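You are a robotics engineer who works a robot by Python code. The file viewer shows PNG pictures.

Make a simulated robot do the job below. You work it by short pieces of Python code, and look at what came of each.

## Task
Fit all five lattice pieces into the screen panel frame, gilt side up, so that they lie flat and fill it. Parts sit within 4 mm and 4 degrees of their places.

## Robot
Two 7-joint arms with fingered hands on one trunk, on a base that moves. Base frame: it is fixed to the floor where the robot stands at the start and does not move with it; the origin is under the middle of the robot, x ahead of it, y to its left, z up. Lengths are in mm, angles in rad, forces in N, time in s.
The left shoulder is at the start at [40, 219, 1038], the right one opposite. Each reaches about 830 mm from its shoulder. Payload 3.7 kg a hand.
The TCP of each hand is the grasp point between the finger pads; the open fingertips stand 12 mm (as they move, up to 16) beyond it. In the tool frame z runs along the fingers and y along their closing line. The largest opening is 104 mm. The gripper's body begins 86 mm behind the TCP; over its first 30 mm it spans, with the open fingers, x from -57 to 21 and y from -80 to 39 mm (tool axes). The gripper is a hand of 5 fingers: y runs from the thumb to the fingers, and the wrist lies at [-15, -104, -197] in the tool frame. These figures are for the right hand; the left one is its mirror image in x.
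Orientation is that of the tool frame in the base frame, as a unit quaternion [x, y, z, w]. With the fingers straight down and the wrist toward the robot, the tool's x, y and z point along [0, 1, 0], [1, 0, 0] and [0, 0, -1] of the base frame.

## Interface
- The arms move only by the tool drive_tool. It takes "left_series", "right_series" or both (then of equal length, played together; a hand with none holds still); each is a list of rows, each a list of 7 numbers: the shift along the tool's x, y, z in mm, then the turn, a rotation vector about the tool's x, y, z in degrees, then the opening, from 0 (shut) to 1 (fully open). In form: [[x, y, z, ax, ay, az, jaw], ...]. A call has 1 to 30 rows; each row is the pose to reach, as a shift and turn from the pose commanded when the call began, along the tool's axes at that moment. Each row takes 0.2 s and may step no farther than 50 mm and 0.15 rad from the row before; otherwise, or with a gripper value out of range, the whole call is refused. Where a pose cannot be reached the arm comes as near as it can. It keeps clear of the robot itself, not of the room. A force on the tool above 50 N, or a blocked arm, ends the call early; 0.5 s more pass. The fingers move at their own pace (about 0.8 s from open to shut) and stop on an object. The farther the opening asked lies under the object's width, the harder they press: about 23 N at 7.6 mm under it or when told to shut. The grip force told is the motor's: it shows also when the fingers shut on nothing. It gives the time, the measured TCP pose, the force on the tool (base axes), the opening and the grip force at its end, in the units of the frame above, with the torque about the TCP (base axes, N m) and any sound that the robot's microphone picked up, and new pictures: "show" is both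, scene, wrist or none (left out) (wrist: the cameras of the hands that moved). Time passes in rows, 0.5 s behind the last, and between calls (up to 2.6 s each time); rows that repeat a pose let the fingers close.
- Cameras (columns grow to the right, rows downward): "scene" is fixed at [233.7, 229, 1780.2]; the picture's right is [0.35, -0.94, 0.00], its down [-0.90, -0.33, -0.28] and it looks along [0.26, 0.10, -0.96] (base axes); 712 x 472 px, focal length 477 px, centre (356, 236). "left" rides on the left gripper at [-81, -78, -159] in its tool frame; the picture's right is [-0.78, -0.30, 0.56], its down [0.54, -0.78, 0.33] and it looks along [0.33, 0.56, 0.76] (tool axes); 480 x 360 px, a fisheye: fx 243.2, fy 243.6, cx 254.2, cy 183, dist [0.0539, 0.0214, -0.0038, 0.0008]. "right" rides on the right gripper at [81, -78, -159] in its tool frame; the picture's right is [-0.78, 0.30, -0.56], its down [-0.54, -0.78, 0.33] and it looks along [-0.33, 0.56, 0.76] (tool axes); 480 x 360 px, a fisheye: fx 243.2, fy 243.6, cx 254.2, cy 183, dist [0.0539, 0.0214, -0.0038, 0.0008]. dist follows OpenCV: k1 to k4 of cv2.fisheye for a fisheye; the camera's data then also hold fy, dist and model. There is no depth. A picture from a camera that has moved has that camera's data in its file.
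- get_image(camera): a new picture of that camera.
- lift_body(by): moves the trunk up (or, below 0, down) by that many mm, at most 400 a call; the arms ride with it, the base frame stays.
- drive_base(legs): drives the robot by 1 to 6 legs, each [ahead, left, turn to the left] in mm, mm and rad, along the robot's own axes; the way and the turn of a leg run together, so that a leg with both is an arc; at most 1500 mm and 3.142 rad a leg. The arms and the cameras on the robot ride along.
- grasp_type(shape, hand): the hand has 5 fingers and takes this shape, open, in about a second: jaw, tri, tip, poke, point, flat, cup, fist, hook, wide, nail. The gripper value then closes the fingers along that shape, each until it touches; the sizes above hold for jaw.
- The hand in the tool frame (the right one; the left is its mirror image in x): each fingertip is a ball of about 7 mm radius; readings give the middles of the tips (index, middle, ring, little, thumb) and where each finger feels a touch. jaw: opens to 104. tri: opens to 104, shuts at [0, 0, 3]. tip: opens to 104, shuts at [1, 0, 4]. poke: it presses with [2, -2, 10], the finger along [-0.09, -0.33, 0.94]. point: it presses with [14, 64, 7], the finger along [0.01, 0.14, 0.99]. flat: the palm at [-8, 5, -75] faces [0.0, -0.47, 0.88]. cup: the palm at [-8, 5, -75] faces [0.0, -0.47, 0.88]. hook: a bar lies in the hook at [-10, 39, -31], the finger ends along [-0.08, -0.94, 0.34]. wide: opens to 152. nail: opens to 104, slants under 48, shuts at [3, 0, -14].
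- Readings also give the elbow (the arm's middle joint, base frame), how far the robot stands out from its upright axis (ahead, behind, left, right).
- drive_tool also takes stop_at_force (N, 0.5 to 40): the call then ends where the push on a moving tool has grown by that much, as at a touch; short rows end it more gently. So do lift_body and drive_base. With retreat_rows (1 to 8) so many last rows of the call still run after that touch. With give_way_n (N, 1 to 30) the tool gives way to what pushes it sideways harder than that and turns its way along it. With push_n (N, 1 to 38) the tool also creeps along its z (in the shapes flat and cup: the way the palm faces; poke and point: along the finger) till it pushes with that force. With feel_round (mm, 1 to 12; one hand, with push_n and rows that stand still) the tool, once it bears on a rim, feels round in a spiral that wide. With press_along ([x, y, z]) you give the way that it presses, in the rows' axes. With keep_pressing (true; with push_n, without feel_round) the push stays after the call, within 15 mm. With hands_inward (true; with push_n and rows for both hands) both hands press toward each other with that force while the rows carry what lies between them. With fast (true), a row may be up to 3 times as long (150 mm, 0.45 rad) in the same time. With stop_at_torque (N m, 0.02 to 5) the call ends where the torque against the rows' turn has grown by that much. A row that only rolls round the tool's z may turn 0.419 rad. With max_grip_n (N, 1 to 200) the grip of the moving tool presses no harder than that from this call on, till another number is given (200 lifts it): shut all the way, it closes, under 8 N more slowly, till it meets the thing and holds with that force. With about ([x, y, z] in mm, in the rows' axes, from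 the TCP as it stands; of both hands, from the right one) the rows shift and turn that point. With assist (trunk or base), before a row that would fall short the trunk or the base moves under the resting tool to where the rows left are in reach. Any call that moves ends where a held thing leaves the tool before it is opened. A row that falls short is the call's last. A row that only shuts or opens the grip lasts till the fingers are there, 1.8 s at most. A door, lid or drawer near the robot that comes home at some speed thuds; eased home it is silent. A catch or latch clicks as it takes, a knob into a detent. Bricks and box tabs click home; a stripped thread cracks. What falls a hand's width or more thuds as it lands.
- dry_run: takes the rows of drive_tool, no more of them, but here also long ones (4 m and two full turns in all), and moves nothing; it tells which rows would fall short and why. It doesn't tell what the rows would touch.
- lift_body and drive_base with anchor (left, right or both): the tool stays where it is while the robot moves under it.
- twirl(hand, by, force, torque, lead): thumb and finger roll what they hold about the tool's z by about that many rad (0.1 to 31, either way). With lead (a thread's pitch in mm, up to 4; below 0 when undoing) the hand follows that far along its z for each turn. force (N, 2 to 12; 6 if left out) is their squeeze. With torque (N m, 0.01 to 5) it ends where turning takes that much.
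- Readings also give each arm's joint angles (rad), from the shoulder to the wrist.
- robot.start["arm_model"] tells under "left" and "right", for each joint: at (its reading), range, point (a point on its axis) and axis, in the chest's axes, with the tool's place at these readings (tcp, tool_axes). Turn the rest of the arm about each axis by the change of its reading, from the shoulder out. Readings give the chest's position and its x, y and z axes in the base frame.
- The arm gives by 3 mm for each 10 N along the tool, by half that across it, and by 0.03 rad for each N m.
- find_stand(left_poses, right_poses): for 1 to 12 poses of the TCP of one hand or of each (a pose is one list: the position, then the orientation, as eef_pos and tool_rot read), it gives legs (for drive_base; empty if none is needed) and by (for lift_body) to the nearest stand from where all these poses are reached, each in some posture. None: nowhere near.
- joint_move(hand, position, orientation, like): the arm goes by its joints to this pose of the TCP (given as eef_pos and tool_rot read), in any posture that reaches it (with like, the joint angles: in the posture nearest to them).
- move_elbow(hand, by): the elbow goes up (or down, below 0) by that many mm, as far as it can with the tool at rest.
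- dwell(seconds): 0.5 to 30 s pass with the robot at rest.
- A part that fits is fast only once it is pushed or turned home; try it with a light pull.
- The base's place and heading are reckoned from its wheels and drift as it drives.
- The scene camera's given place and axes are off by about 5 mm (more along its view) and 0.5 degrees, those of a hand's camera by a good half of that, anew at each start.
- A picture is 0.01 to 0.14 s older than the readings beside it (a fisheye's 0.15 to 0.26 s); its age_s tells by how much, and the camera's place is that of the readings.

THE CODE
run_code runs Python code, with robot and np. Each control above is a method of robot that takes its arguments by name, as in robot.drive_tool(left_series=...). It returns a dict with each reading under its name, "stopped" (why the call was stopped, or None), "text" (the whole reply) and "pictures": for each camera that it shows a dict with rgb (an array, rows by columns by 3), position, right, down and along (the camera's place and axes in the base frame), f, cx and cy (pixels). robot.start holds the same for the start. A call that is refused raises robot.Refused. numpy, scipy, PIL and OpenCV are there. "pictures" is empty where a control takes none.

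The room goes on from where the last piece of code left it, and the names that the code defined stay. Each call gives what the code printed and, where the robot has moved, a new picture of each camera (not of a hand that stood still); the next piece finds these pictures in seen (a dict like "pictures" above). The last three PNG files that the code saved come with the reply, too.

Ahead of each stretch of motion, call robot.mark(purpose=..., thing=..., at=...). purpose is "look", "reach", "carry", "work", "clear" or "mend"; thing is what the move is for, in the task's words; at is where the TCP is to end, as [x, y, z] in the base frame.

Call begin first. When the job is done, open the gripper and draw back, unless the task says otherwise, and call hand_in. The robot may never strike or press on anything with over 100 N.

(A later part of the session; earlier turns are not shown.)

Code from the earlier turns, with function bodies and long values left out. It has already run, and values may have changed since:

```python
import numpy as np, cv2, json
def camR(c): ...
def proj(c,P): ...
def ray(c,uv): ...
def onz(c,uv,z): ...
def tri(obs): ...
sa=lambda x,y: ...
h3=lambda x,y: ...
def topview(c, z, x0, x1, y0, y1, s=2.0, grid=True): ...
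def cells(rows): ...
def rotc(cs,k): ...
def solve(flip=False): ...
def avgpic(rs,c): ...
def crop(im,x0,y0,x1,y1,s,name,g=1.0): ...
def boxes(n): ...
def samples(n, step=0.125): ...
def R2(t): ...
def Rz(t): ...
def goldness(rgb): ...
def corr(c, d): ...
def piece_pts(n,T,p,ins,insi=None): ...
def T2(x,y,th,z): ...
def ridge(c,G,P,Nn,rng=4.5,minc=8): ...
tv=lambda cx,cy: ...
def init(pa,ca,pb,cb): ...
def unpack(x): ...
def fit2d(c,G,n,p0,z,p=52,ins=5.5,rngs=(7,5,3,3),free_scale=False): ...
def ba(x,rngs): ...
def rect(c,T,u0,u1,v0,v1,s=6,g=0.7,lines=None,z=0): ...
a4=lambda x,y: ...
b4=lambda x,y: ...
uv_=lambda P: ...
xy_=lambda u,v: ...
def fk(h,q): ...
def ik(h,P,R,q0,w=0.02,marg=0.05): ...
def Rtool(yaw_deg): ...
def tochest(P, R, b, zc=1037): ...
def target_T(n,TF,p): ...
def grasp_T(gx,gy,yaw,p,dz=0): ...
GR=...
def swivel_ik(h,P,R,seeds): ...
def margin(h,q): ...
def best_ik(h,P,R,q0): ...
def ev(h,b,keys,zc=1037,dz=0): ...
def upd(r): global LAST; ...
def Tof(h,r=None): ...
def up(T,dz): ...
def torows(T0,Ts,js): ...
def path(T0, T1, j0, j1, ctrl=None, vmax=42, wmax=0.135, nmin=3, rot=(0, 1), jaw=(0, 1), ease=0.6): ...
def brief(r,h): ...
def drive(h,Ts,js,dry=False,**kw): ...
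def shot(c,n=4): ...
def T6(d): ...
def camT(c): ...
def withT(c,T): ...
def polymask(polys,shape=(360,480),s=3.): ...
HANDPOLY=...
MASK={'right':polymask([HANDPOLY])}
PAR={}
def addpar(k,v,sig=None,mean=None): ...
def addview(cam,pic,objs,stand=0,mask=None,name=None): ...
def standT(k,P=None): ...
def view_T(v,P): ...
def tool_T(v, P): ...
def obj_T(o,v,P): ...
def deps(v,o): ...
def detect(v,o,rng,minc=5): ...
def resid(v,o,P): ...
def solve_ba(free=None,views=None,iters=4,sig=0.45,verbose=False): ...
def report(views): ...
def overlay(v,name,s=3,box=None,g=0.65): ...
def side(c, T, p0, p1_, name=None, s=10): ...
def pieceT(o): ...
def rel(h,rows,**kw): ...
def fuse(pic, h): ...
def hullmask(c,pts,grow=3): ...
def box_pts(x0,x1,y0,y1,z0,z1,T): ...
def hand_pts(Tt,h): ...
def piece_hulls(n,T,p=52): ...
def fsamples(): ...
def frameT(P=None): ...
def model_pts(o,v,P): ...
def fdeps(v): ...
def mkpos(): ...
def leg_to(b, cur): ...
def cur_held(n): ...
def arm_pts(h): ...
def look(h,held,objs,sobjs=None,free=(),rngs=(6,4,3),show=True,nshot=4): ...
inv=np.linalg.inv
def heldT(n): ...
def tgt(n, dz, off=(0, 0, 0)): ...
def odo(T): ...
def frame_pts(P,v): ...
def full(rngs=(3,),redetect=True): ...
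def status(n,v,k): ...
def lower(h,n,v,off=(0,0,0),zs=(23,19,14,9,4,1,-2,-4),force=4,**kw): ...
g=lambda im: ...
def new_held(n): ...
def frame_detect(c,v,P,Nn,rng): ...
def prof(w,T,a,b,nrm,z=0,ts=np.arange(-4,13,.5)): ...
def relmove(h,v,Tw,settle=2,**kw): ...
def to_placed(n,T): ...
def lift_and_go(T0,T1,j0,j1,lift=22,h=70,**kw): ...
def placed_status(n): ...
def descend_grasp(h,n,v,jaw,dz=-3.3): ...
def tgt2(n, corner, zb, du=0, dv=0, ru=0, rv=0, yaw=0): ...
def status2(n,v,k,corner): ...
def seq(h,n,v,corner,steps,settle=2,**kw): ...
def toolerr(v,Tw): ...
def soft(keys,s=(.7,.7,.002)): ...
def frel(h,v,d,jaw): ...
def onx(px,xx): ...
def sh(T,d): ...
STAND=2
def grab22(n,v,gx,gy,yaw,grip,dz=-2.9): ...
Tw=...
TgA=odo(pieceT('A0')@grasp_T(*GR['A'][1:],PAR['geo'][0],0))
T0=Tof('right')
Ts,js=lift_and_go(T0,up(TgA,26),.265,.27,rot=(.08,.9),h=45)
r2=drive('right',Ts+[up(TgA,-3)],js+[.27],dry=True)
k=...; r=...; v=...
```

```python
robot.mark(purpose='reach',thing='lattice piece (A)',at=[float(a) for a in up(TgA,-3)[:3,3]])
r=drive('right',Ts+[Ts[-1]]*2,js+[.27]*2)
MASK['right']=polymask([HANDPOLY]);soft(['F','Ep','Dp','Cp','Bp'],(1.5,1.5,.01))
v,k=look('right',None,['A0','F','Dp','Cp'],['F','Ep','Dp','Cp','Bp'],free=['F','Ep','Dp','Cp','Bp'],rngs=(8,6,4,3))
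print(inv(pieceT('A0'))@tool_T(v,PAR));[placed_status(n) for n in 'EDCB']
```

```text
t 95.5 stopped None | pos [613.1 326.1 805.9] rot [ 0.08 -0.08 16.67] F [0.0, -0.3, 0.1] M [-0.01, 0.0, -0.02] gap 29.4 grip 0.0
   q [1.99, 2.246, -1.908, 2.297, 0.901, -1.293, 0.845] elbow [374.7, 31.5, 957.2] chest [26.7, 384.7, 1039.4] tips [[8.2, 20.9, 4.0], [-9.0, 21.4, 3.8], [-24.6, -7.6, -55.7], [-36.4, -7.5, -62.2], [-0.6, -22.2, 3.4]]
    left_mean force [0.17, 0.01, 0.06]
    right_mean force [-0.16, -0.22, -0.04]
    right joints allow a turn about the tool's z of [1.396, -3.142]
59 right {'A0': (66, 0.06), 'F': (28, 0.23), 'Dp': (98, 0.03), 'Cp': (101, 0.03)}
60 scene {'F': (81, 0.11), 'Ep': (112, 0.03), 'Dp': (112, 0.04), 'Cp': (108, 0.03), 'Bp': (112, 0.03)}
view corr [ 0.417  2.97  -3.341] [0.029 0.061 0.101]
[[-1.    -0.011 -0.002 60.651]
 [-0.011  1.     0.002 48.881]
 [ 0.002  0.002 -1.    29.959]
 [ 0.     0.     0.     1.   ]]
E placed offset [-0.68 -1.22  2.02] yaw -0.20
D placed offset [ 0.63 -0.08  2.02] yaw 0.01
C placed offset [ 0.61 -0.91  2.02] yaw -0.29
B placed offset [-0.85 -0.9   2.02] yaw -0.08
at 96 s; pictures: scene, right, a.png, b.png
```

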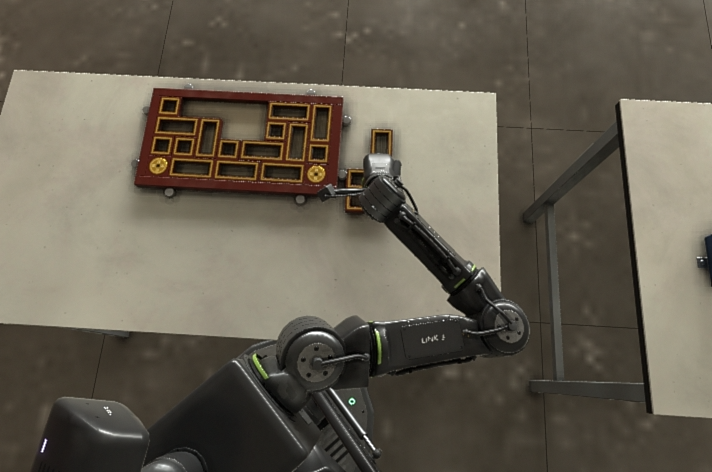

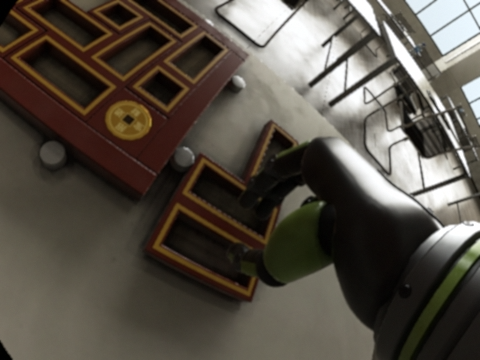

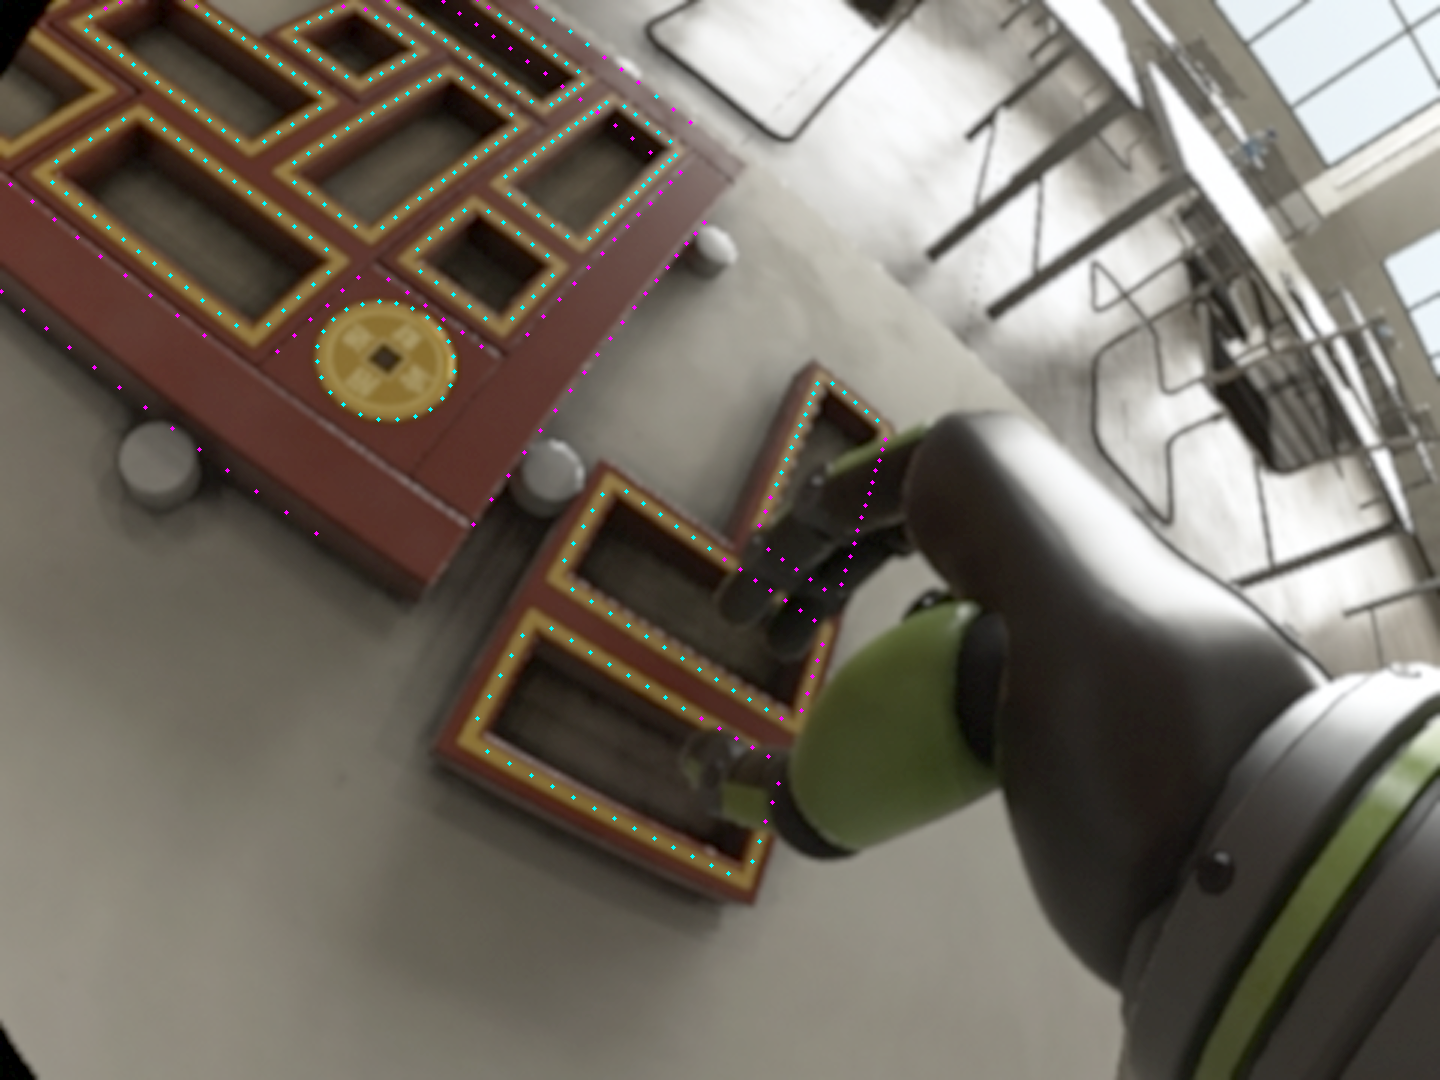

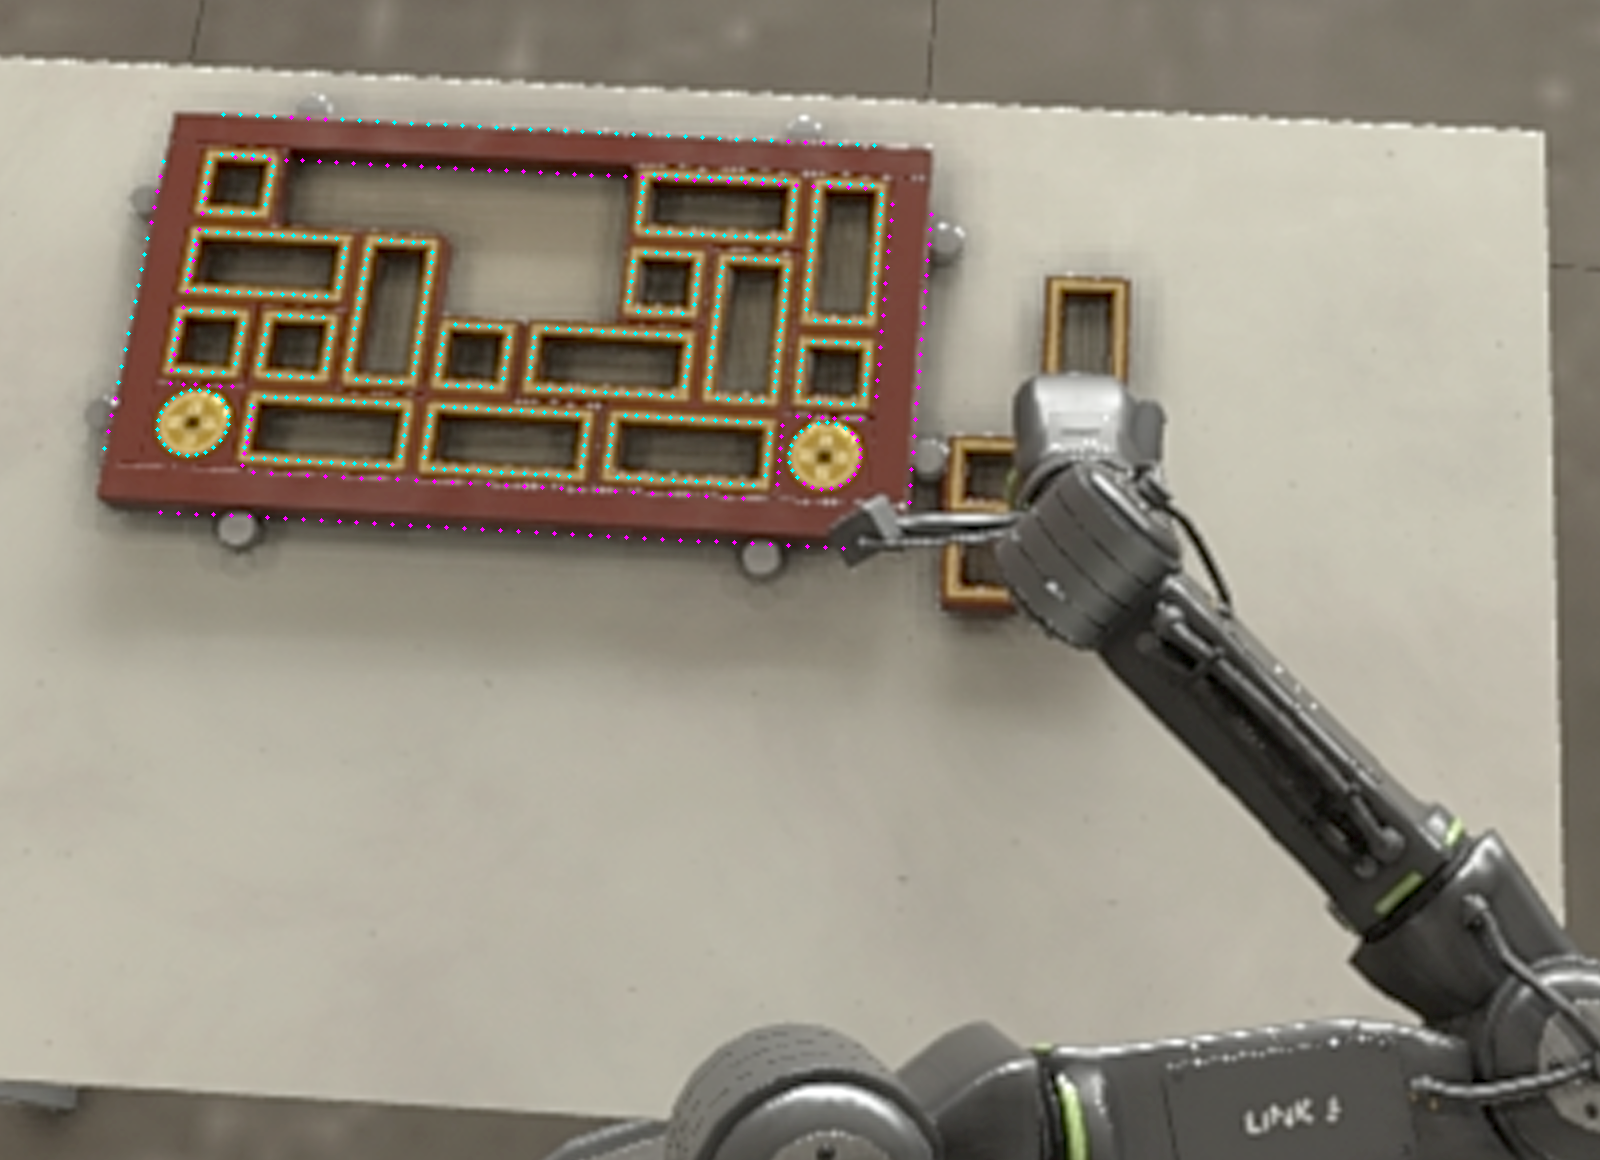

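```python
Tg=grab22('A',v,1.167,.985,0.5,200)
if Tg is not None:
    v,k=look('right','A',['F','Dp','Cp'],['F','Dp','Cp','Ep','Bp'],rngs=(10,8,6,4,3))
```

```text
t 97.5 stopped None | pos [616.1 327.2 773.6] rot [ 0.08 -0.08 16.67] F [-0.5, -0.2, -0.1] M [0.04, 0.02, 0.01] gap 23.0 grip 0.1
   q [1.986, 2.25, -2.025, 2.271, 0.812, -1.206, 0.883] elbow [370.7, 31.7, 953.8] chest [24.8, 384.7, 1037.1] tips [[8.7, 18.9, 3.9], [-9.2, 19.0, 4.3], [-24.7, -6.7, -55.0], [-35.5, -7.5, -61.3], [-0.7, -19.8, 2.6]]
    right joints allow a turn about the tool's z of [1.92, -3.84]
t 98.8 stopped None | pos [616.  327.3 773.7] rot [ 0.16 -0.16 16.67] F [-0.2, -0.3, -0.1] M [0.03, -0.01, 0.02] gap 13.6 grip 23.6
   q [1.988, 2.25, -2.025, 2.271, 0.812, -1.204, 0.883] elbow [370.7, 31.7, 953.8] chest [24.7, 384.7, 1037.1] tips [[9.1, 13.5, 3.3], [-9.1, 14.6, 3.9], [-25.0, -7.0, -61.4], [-36.1, -7.7, -67.3], [-0.2, -15.5, 3.1]]
    left_mean force [0.04, -0.04, -0.22]
    right_mean force [0.1, -0.06, 0.41]
    right_touch [[8.8, 9.7, 4.1], [-9.9, 10.1, 3.6], None, None, [-0.4, -11.2, 2.6]]
    right joints allow a turn about the tool's z of [1.92, -3.84]
t 100.2 stopped None | pos [614.1 324.7 823.2] rot [-0.16  0.   16.26] F [-0.1, 0.7, -1.0] M [-0.03, 0.03, 0.01] gap 13.5 grip 22.7
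   q [2.009, 2.229, -1.859, 2.304, 0.939, -1.358, 0.836] elbow [376.4, 33.8, 959.6] chest [25.9, 384.1, 1038.9] tips [[9.1, 14.4, 4.3], [-9.1, 14.6, 3.9], [-24.8, -4.7, -64.4], [-36.7, -5.5, -69.7], [-0.2, -15.5, 3.1]]
    right_touch [[9.0, 10.8, 3.6], [-9.9, 10.2, 3.6], None, None, [0.0, -11.1, 2.7]]
    right joints allow a turn about the tool's z of [1.222, -2.967]
61 right {'Ah23': (49, 0.05), 'F': (31, 0.21), 'Dp': (109, 0.05), 'Cp': (108, 0.03)}
62 scene {'Ah23': (19, 0.18), 'F': (74, 0.1), 'Dp': (112, 0.04), 'Cp': (108, 0.03), 'Ep': (112, 0.03), 'Bp': (112, 0.03)}
held change [ 2.329 -1.311  1.291] [-1.44  -0.5    0.458]
view corr [-2.463  0.719 -1.726] [ 0.055 -0.088 -0.072]
at 100 s; pictures: scene, right, a.png, b.png
```

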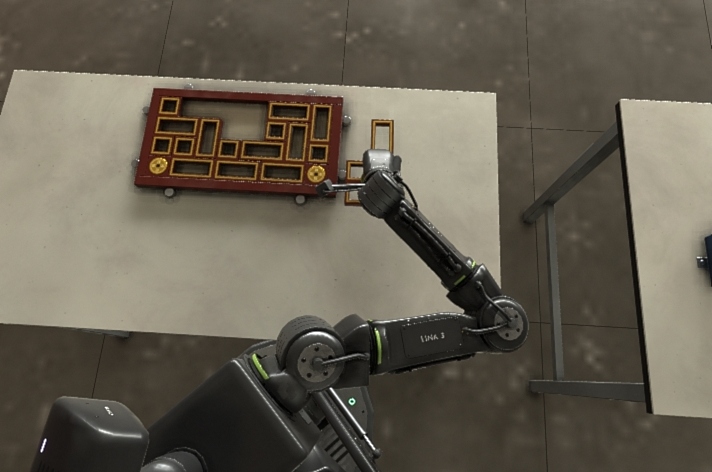

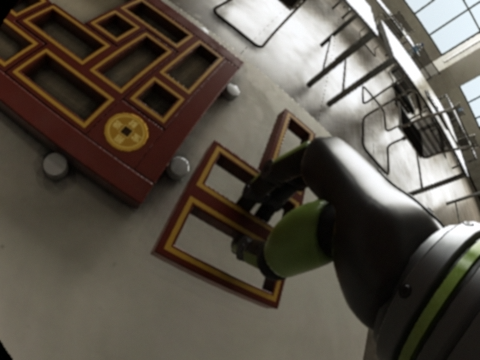

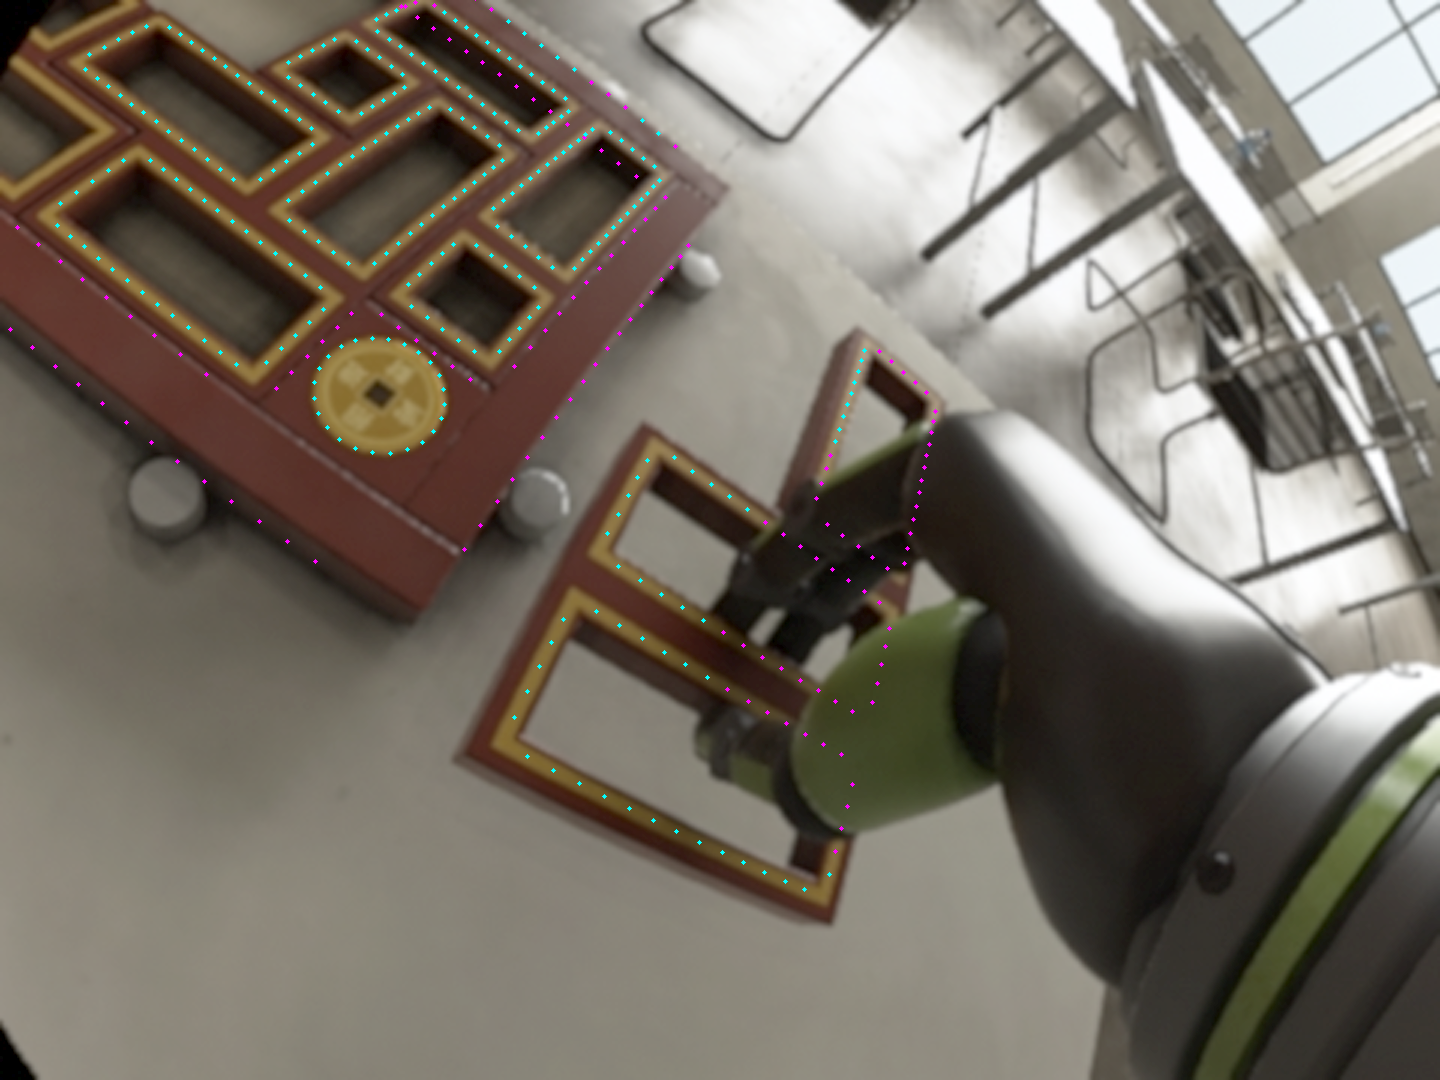

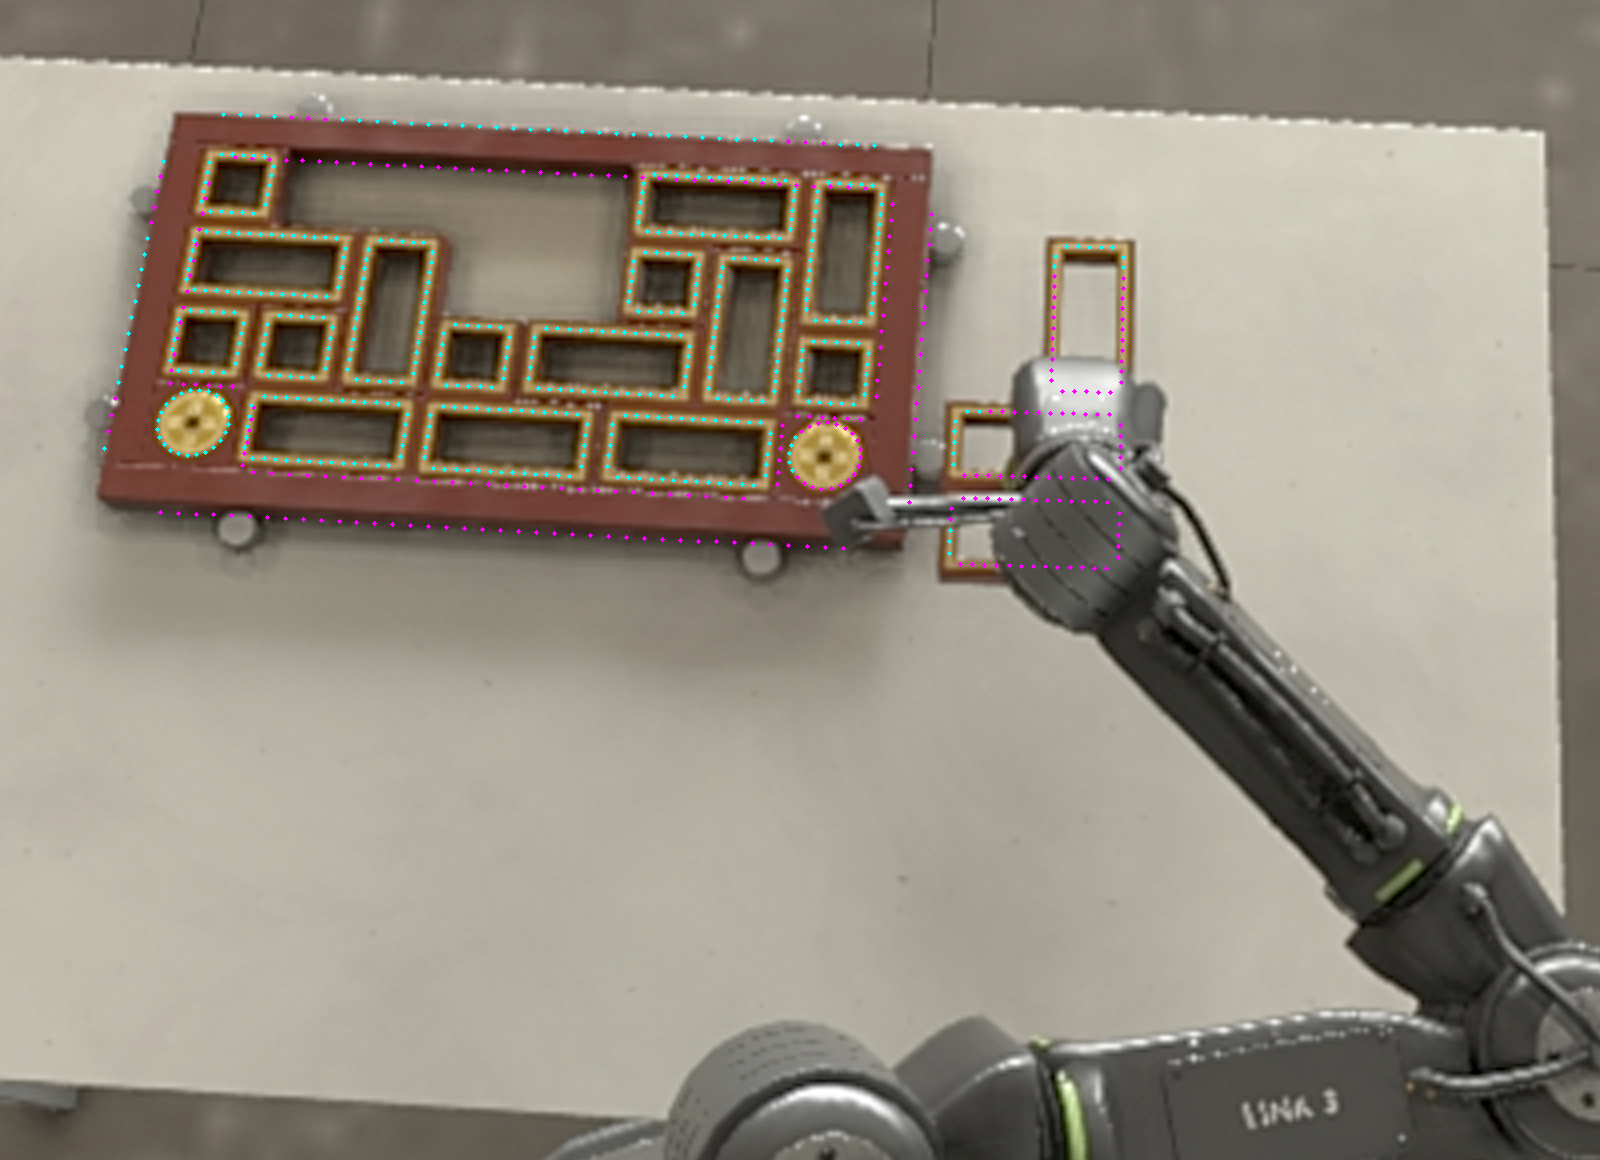

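```python
T0=Tof('right');Th=odo(tgt2('A',(5,4),12,-3,-3,-3.5,3.5)@inv(heldT('A')))
print(T0[:3,3],Th[:3,3])
Ts,js=path(T0,Th,0,0,ctrl=[T0[:3,3]*.7+Th[:3,3]*.3+[0,0,20],Th[:3,3]+[0,0,40]],rot=(0,.9))
Ts+=[Ts[-1]]*2;js+=[0,0]
F=frameT()
for T in Ts:
    P=standT(STAND)@T@heldT('A')
    pts=np.vstack(piece_hulls('A',P)); q=(inv(F)@np.c_[pts,np.ones(len(pts))].T).T
    print(T[:3,3].round(0), 'min z',q[:,2].min().round(1))
r=drive('right',Ts,js,dry=True)
```

```text
[614.1 324.7 823.2] [691.898 670.229 810.495]
[617. 337. 825.] min z 28.3
[622. 358. 828.] min z 31.1
[628. 386. 831.] min z 34.2
[635. 418. 833.] min z 37.2
[643. 452. 836.] min z 39.9
[650. 486. 837.] min z 42.1
[658. 520. 838.] min z 43.0
[665. 552. 838.] min z 42.2
[672. 583. 837.] min z 40.5
[678. 610. 835.] min z 37.7
[684. 633. 831.] min z 33.7
[688. 651. 827.] min z 28.7
[690. 661. 822.] min z 23.8
[692. 670. 810.] min z 12.0
[692. 670. 810.] min z 12.0
[692. 670. 810.] min z 12.0
16 rows: every row is in reach
right fingertips at the last pose, as now bent (base frame): [[680.0, 684.0, 808.0], [698.0, 689.0, 807.0], [724.0, 669.0, 872.0], [736.0, 671.0, 876.0], [696.0, 657.0, 806.0]]
at 100 s; pictures: scene
```

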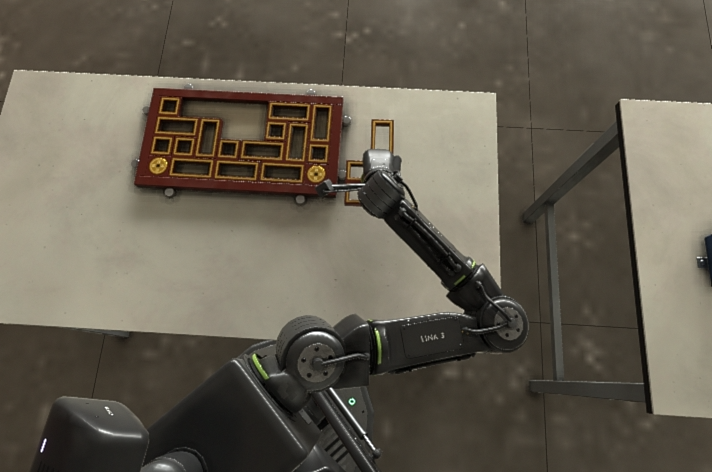

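```python
robot.mark(purpose='carry',thing='lattice piece (A)',at=[float(Th[0,3]),float(Th[1,3]),float(Th[2,3]-30)])
r=drive('right',Ts,js)
v,k=look('right','A',['F','Ep','Cp','Dp','Bp'],['F','Ep','Cp','Dp','Bp'],rngs=(14,10,8,6,4,3))
status2('A',v,k,(5,4))
```

```text
t 104.5 stopped None | pos [692.5 670.4 809.7] rot [  7.4    0.09 104.95] F [0.7, 0.1, -0.9] M [-0.04, 0.01, 0.01] gap 13.8 grip 22.8
   q [1.585, 0.948, -1.812, 0.805, 2.443, -1.101, -1.166] elbow [551.4, 349.8, 1037.7] chest [26.5, 386.2, 1042.2] tips [[8.3, 15.6, 3.8], [-9.3, 13.7, 3.6], [-25.4, -5.1, -66.3], [-37.4, -5.5, -71.5], [-0.2, -15.5, 3.1]]
    left_mean force [-0.04, 0.07, 0.0]
    right_mean force [0.11, 0.34, -0.92]
    right_touch [[8.5, 10.5, 4.2], [-10.2, 10.5, 4.2], None, None, [0.1, -10.9, 3.1]]
    right joints allow a turn about the tool's z of [2.967, -0.175]
63 right {'Ah24': (53, 0.08), 'F': (59, 0.34), 'Ep': (112, 0.06), 'Cp': (71, 0.06), 'Dp': (35, 0.1), 'Bp': (77, 0.07)}
64 scene {'Ah24': (49, 0.27), 'F': (38, 0.1), 'Ep': (108, 0.04), 'Cp': (86, 0.03), 'Dp': (20, 0.05), 'Bp': (96, 0.03)}
held change [-0.897  1.316  0.622] [-0.381  0.175 -1.493]
view corr [-0.08  -2.355  0.604] [-0.127  0.073  0.001]
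A corner du,dv,zb [-3.72 -3.82 13.3 ] ru,rv,yaw [-3.65  3.14 -1.53]
at 104 s; pictures: scene, right, a.png, b.png
```

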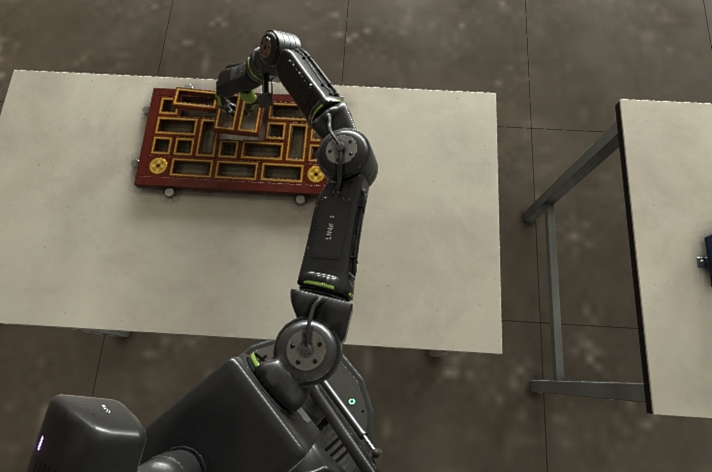

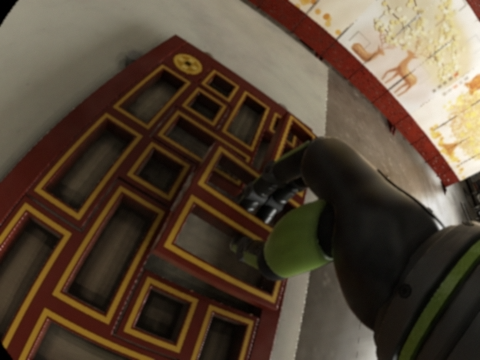

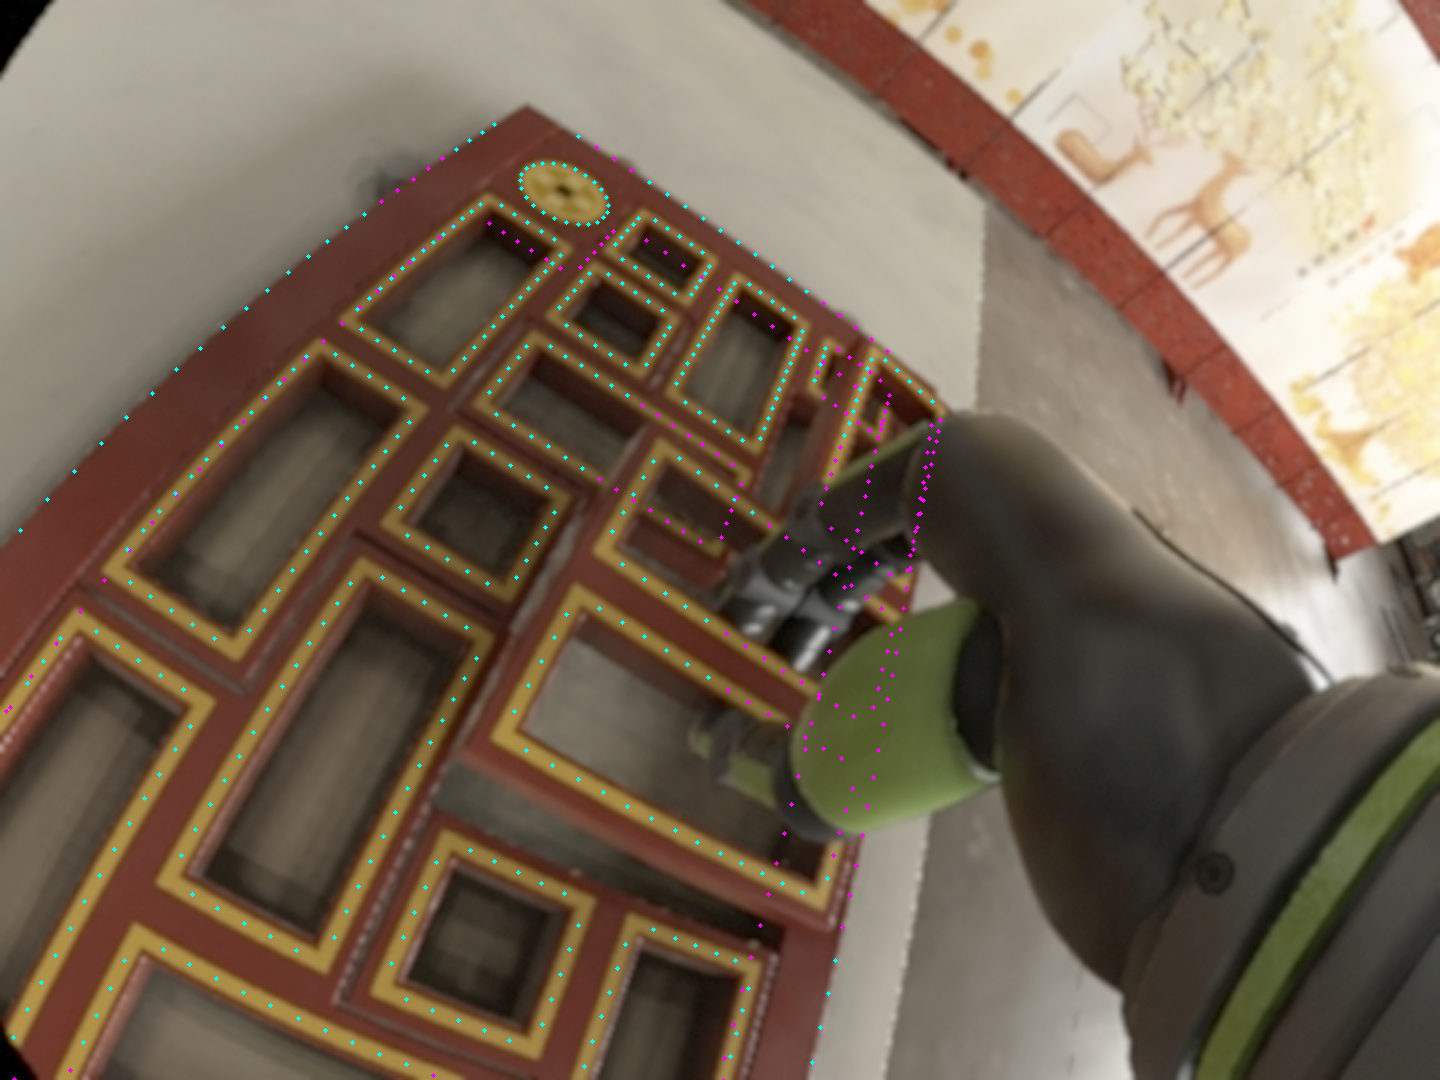

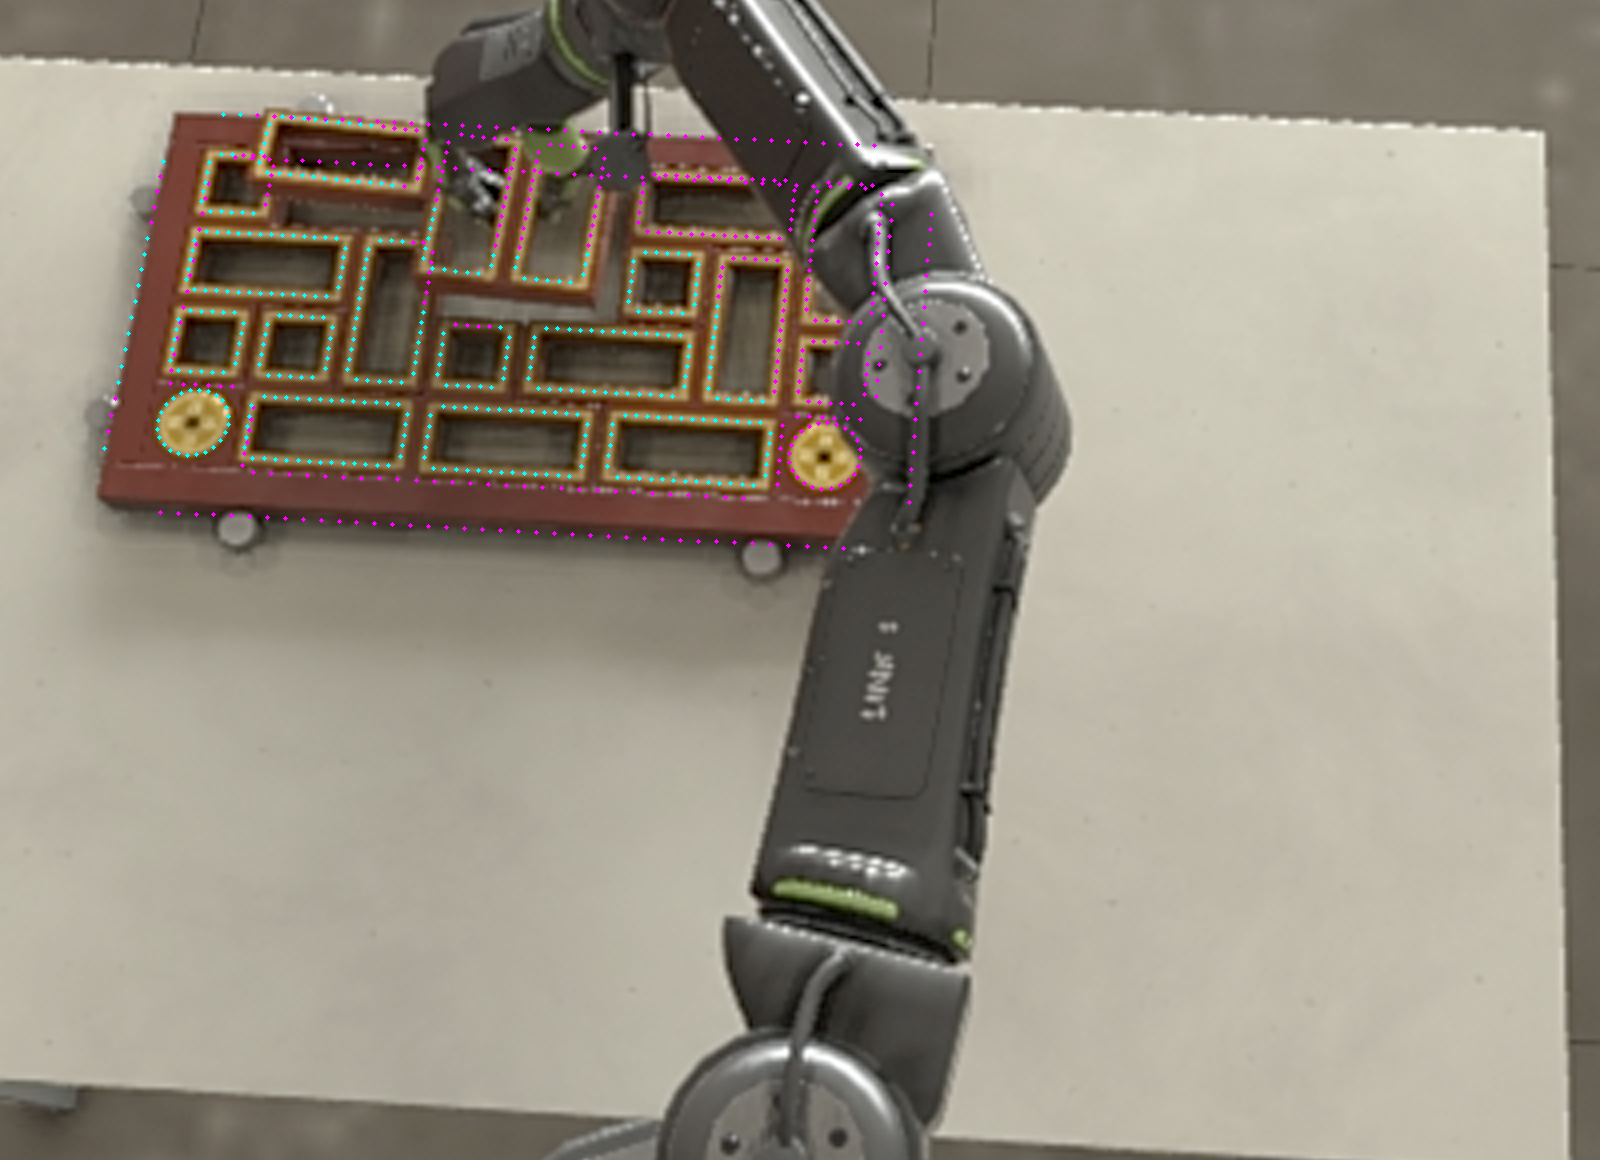

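```python
steps=[(9,-3.5,-3.5,-4,3.3,-0.8),(5,-3,-3,-4.5,3.5,-0.2),(1,-3,-3,-4.5,3.5,-0.2),(-2.5,-3,-3,-4.5,3.5,-0.2),(-4.2,-2.5,-2.5,-4.5,3.5,-0.2),(-4.5,-.5,-1,-4.5,3.5,-0.2),(-4.5,1.2,.5,-4.5,3.5,-0.2),(-4.5,2.4,1.4,-4.5,3.5,-0.2)]
r,Tw=seq('right','A',v,(5,4),steps,stop_at_force=6)
v,k=look('right','A',['F','Ep','Cp','Dp','Bp'],['F','Ep','Cp','Dp','Bp'],rngs=(8,6,4,3))
status2('A',v,k,(5,4));toolerr(v,Tw)
```

```text
t 106.6 stopped None | pos [697.6 667.4 792.9] rot [  8.08   0.56 105.87] F [-1.2, 2.2, -1.2] M [0.04, 0.04, -0.06] gap 12.4 grip 22.9
   q [1.522, 0.915, -1.773, 0.707, 2.477, -1.145, -1.248] elbow [546.0, 362.0, 1029.2] chest [26.2, 386.6, 1042.1] tips [[9.2, 14.6, 3.3], [-8.3, 14.8, 4.2], [-25.4, -5.1, -66.3], [-37.4, -5.5, -71.5], [-0.2, -15.5, 3.1]]
    left_mean force [-0.01, -0.07, -0.27]
    right_mean force [-2.35, 1.24, -0.52]
    right_touch [[9.8, 11.0, 4.3], [-8.2, 9.5, 3.8], None, None, [0.4, -9.4, 3.5]]
    right joints allow a turn about the tool's z of [2.967, -0.175]
65 right {'Ah25': (54, 0.03), 'F': (62, 0.35), 'Ep': (112, 0.08), 'Cp': (72, 0.06), 'Dp': (36, 0.12), 'Bp': (82, 0.07)}
66 scene {'Ah25': (51, 0.04), 'F': (41, 0.11), 'Ep': (107, 0.03), 'Cp': (73, 0.03), 'Dp': (8, 0.05), 'Bp': (97, 0.04)}
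held change [-0.295 -0.46   0.943] [-0.479  0.77   0.775]
view corr [-1.215 -1.387 -1.48 ] [-0.038  0.087 -0.08 ]
A corner du,dv,zb [ 1.02 -0.61 -4.07] ru,rv,yaw [-5.04  3.03  0.42]
tool err [-0.71 -1.35  0.61] [ 0.21 -0.02 -0.2 ]
at 107 s; pictures: scene, right, a.png, b.png
```

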